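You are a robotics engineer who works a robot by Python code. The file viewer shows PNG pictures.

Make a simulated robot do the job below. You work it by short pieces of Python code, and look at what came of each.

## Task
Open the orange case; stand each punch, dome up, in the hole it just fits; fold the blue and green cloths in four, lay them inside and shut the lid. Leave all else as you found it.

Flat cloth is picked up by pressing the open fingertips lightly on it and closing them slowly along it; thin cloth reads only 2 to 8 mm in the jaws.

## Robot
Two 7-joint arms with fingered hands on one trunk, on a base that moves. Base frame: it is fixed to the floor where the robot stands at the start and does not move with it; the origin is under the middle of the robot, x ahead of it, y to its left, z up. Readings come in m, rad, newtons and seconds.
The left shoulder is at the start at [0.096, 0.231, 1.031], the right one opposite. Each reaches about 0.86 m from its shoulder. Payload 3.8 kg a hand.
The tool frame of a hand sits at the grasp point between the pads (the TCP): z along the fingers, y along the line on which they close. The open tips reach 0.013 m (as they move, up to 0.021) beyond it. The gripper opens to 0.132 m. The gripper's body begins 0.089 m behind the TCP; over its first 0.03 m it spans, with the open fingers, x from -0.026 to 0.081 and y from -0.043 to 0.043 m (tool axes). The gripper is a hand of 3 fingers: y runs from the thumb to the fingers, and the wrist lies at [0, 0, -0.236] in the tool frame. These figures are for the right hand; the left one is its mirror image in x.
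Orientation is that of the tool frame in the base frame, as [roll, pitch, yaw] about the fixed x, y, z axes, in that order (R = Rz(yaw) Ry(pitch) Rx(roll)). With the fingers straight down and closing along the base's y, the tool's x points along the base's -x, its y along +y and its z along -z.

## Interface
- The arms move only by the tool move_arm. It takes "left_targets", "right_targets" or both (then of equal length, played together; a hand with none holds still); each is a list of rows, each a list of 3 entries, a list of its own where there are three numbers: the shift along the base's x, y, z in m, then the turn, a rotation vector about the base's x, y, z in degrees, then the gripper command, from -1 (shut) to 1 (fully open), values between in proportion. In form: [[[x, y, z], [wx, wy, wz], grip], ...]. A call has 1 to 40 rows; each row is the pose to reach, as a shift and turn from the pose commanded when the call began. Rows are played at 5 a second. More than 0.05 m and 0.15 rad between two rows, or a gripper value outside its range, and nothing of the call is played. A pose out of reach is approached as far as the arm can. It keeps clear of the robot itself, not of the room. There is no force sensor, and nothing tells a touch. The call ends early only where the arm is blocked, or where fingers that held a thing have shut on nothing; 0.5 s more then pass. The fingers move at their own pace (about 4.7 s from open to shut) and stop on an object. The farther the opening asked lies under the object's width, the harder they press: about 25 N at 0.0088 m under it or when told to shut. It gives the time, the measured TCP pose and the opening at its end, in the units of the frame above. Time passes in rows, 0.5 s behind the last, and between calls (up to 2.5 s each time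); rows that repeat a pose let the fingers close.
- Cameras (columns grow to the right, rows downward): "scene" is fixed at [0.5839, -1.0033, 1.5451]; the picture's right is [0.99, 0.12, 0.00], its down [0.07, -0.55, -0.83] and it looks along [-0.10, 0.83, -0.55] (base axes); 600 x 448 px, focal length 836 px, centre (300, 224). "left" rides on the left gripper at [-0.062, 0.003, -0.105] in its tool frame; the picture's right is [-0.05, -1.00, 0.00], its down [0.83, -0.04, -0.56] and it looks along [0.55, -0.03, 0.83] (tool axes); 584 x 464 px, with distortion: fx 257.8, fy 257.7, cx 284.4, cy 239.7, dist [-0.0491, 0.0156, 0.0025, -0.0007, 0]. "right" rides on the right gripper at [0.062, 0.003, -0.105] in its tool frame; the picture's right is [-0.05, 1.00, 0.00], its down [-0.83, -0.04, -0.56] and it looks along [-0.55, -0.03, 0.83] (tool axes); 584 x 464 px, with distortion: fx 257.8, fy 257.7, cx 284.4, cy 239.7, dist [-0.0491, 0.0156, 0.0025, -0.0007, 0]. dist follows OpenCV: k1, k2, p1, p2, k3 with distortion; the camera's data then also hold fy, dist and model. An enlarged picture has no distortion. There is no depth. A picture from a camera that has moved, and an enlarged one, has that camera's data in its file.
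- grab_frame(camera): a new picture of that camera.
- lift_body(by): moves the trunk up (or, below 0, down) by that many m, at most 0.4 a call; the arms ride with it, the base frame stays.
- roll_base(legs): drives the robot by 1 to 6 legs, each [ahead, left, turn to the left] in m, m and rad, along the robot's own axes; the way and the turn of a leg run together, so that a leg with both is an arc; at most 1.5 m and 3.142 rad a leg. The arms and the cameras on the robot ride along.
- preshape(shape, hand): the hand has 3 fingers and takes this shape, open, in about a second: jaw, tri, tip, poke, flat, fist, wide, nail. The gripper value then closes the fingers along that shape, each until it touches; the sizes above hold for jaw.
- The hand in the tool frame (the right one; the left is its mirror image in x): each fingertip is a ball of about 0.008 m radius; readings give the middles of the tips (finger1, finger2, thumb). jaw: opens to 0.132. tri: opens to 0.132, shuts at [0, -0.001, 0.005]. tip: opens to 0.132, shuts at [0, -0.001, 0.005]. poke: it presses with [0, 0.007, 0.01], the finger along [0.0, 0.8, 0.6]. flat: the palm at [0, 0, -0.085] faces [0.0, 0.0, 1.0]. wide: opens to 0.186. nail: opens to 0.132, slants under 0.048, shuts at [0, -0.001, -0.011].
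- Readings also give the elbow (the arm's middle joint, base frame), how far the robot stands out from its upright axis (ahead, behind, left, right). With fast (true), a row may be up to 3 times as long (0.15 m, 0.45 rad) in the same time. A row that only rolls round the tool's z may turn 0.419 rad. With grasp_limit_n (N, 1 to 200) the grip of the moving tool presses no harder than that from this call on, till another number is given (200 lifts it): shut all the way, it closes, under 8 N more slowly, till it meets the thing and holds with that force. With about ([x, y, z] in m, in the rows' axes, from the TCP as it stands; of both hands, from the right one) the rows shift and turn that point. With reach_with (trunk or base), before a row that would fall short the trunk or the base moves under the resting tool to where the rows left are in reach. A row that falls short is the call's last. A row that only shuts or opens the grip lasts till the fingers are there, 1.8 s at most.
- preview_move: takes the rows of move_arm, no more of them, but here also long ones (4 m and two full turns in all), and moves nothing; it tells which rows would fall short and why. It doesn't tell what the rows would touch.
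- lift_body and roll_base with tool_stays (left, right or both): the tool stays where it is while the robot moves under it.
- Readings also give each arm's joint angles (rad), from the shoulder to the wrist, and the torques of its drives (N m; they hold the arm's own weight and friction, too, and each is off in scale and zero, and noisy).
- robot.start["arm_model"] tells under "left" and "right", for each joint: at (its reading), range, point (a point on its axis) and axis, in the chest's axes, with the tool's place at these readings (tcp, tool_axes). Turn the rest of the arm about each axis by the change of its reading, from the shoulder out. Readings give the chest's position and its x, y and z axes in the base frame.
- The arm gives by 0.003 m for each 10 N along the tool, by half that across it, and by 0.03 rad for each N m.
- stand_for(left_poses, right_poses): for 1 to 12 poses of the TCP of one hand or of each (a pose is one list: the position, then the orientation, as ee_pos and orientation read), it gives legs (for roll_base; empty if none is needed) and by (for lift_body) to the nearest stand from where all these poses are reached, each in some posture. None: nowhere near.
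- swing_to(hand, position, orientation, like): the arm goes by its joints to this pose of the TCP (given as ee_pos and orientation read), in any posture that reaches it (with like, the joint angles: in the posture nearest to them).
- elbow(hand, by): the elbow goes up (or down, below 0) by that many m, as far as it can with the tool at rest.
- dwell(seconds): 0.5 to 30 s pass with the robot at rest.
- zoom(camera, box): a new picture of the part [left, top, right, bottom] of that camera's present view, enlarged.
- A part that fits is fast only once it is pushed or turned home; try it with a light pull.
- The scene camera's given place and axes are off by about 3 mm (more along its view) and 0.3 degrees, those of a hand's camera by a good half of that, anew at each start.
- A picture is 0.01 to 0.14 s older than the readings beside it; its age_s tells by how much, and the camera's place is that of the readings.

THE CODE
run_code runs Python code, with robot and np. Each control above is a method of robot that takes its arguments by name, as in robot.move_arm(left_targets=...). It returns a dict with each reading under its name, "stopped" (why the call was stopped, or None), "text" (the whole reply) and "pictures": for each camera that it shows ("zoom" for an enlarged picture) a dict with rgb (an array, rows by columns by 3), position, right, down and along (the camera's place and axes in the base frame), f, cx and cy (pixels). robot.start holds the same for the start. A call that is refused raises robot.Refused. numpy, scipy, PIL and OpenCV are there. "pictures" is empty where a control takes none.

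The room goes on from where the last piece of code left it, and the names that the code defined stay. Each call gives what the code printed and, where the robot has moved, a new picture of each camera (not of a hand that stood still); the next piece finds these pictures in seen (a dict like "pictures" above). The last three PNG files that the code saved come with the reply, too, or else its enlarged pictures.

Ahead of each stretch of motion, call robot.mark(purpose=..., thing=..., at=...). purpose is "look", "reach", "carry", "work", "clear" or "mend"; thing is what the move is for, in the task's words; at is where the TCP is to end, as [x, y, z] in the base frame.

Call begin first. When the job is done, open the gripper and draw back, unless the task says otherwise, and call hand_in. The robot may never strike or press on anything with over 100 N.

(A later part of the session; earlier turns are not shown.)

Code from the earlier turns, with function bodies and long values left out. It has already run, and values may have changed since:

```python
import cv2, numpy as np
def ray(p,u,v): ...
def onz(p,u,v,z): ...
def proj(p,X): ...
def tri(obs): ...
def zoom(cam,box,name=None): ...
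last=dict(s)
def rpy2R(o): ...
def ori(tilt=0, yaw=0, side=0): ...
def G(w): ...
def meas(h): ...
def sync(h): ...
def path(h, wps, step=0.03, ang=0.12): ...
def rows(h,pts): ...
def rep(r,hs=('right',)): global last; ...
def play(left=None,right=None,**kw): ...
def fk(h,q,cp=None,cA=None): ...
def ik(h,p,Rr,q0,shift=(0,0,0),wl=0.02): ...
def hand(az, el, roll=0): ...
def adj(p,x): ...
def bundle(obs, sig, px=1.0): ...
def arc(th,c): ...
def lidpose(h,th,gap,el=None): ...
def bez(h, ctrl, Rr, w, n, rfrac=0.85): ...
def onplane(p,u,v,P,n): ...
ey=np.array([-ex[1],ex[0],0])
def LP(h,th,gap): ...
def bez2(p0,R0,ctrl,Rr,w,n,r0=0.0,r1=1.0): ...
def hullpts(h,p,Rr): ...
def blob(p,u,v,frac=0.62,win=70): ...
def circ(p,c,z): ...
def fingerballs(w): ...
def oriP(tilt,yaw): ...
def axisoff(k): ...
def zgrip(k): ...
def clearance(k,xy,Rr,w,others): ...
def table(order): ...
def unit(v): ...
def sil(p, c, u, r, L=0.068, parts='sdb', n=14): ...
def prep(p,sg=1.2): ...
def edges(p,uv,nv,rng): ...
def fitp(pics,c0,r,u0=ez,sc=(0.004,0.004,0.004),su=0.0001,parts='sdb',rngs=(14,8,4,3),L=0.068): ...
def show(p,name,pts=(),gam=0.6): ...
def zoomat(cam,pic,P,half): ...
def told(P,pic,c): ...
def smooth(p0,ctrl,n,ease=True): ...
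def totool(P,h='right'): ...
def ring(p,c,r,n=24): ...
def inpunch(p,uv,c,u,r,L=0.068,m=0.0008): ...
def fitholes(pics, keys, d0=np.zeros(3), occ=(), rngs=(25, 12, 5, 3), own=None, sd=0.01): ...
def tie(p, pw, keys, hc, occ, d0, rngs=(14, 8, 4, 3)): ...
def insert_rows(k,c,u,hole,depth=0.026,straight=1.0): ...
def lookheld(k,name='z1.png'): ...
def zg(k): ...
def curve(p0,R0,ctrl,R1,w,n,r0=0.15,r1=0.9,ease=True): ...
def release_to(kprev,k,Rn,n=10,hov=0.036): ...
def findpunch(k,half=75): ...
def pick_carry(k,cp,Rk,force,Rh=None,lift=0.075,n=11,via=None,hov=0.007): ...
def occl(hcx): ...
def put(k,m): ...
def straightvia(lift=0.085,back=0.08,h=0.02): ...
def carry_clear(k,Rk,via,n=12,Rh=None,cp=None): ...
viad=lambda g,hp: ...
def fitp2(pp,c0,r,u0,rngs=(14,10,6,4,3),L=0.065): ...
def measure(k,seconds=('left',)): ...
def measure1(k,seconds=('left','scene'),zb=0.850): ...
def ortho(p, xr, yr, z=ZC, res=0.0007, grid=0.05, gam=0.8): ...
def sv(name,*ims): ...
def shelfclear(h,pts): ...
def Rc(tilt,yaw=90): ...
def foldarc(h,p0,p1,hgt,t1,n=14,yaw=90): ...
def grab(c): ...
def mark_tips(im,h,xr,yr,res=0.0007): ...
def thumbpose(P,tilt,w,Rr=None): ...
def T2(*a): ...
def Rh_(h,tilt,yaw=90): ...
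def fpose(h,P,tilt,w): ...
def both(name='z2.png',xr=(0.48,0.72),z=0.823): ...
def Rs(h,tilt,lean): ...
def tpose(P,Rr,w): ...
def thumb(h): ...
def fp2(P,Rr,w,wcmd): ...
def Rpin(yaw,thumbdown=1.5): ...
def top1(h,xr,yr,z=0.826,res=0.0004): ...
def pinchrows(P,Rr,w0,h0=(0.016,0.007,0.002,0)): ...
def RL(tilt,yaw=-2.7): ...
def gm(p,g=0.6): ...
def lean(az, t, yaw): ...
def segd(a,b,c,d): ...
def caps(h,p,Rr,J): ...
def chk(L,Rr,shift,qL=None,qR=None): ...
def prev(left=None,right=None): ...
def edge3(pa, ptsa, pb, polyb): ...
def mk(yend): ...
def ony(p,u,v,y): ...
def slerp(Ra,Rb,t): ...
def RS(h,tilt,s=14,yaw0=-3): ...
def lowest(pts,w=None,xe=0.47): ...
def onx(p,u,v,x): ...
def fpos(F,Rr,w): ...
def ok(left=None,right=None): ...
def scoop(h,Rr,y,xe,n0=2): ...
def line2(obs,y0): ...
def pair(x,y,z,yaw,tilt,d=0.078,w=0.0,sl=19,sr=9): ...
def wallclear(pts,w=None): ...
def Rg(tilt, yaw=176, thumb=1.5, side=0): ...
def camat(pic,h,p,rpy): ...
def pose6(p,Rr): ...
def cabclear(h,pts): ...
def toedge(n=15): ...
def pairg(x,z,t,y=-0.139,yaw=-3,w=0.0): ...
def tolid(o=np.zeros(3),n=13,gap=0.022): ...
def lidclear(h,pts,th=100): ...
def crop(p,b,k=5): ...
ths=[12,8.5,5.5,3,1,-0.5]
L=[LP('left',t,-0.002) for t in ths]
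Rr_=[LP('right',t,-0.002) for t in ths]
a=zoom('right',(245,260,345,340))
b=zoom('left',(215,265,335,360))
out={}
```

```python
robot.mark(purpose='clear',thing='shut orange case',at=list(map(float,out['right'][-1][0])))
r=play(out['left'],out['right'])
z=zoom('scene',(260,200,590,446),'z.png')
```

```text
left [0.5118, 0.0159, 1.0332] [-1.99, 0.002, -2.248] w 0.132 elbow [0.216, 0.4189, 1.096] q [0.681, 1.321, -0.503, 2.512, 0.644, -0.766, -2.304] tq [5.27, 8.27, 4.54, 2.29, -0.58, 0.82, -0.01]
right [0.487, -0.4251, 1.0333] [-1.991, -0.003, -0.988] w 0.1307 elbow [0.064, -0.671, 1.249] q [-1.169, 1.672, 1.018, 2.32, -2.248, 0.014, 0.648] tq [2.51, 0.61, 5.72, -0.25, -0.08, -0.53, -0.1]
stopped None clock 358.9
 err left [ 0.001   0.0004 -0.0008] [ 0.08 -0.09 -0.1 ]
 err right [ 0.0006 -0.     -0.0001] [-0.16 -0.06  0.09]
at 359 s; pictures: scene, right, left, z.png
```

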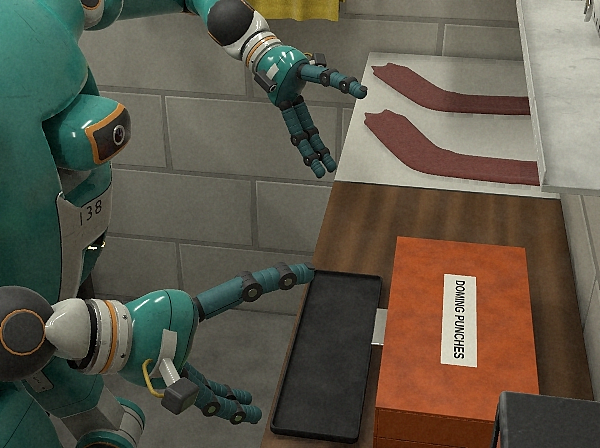

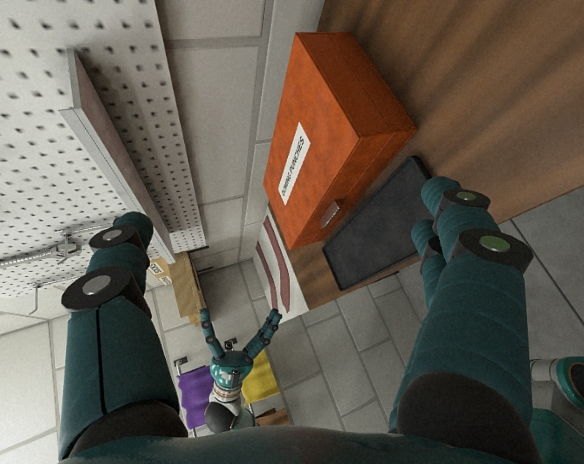

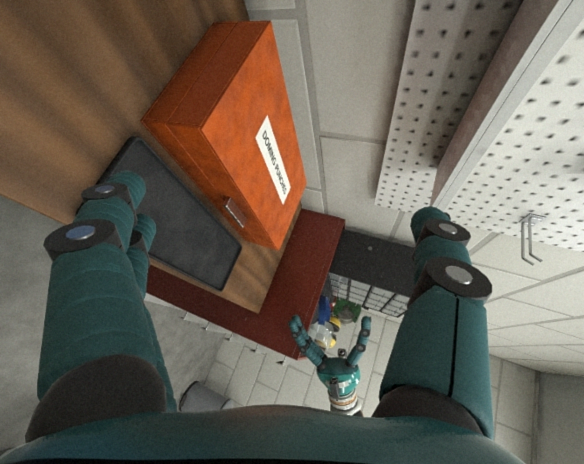

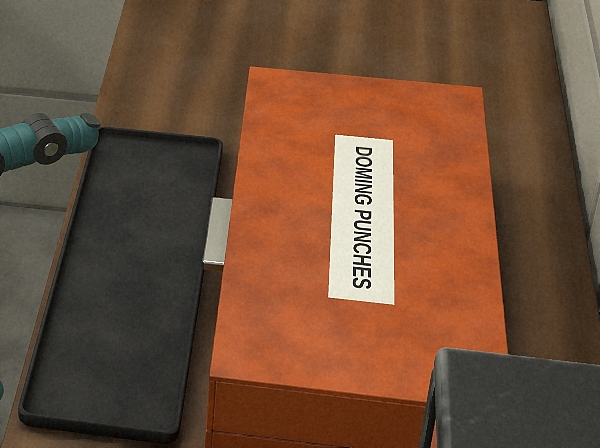

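```python
s0=robot.start['pictures']['scene'];s3=grab('scene')
sv('cmp.png',gm(s0),gm(s3))
for bb in((385,232,540,380),(300,285,385,440),(370,100,530,190)):
    A=cv2.cvtColor(s0['rgb'],cv2.COLOR_RGB2GRAY)[bb[1]:bb[3],bb[0]:bb[2]].astype(np.float32);B=cv2.cvtColor(s3['rgb'],cv2.COLOR_RGB2GRAY)[bb[1]:bb[3],bb[0]:bb[2]].astype(np.float32)
    W=np.eye(2,3,dtype=np.float32)
    try:
        cc,W=cv2.findTransformECC(A,B,W,cv2.MOTION_EUCLIDEAN);print(bb,round(cc,3),W.round(3).tolist())
    except Exception as e: print(bb,'no match')
a=zoom('right',(250,20,470,260));b=zoom('left',(110,10,330,260))
sv('a.png',gm(a),gm(b))
```

```text
(385, 232, 540, 380) 0.943 [[1.0, 0.006000000052154064, -0.7590000033378601], [-0.006000000052154064, 1.0, 0.5550000071525574]]
(300, 285, 385, 440) 0.623 [[1.0, 0.004000000189989805, -0.35600000619888306], [-0.004000000189989805, 1.0, 0.12200000137090683]]
(370, 100, 530, 190) 0.99 [[1.0, -0.0, -0.15000000596046448], [0.0, 1.0, -0.11800000071525574]]
at 359 s; pictures: cmp.png, a.png
```

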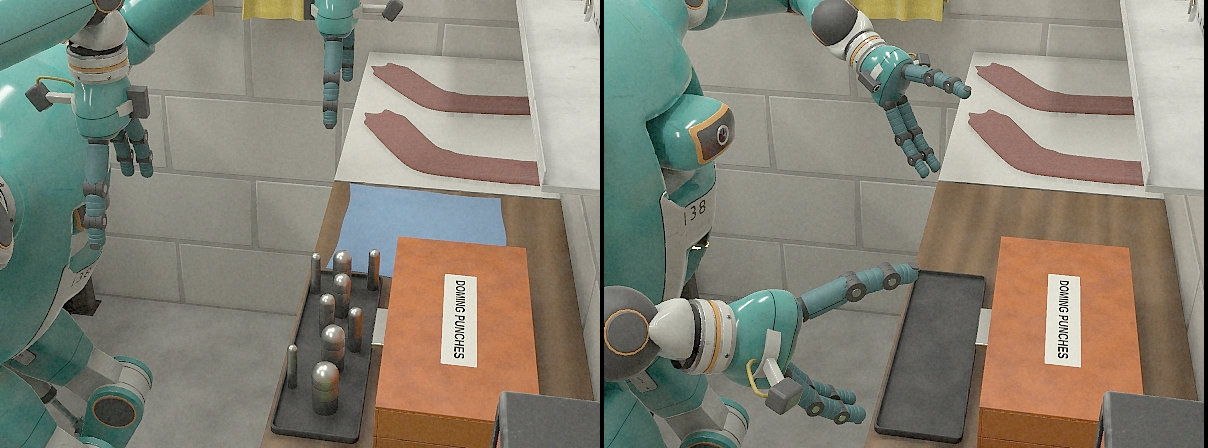

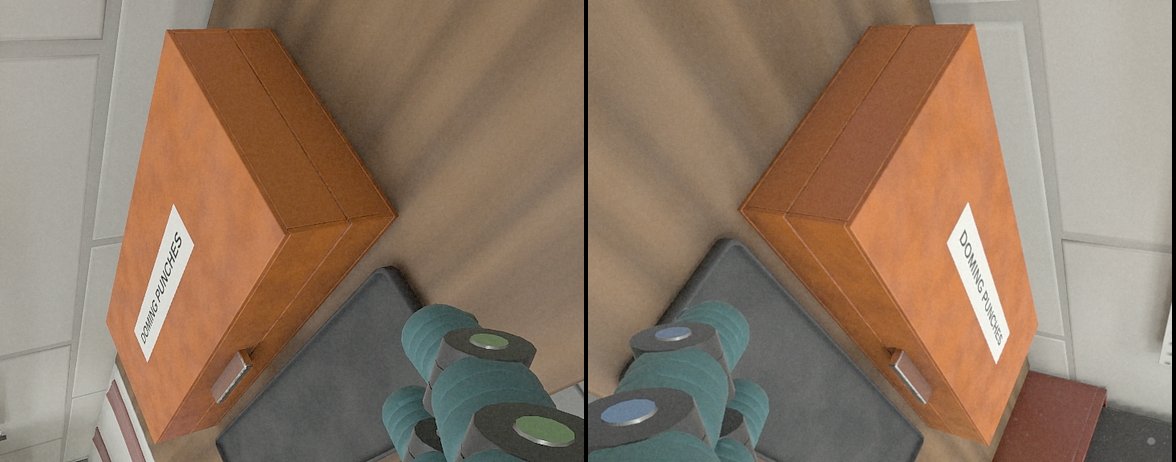

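Request:
hand_in()

```text
Handed in.
```

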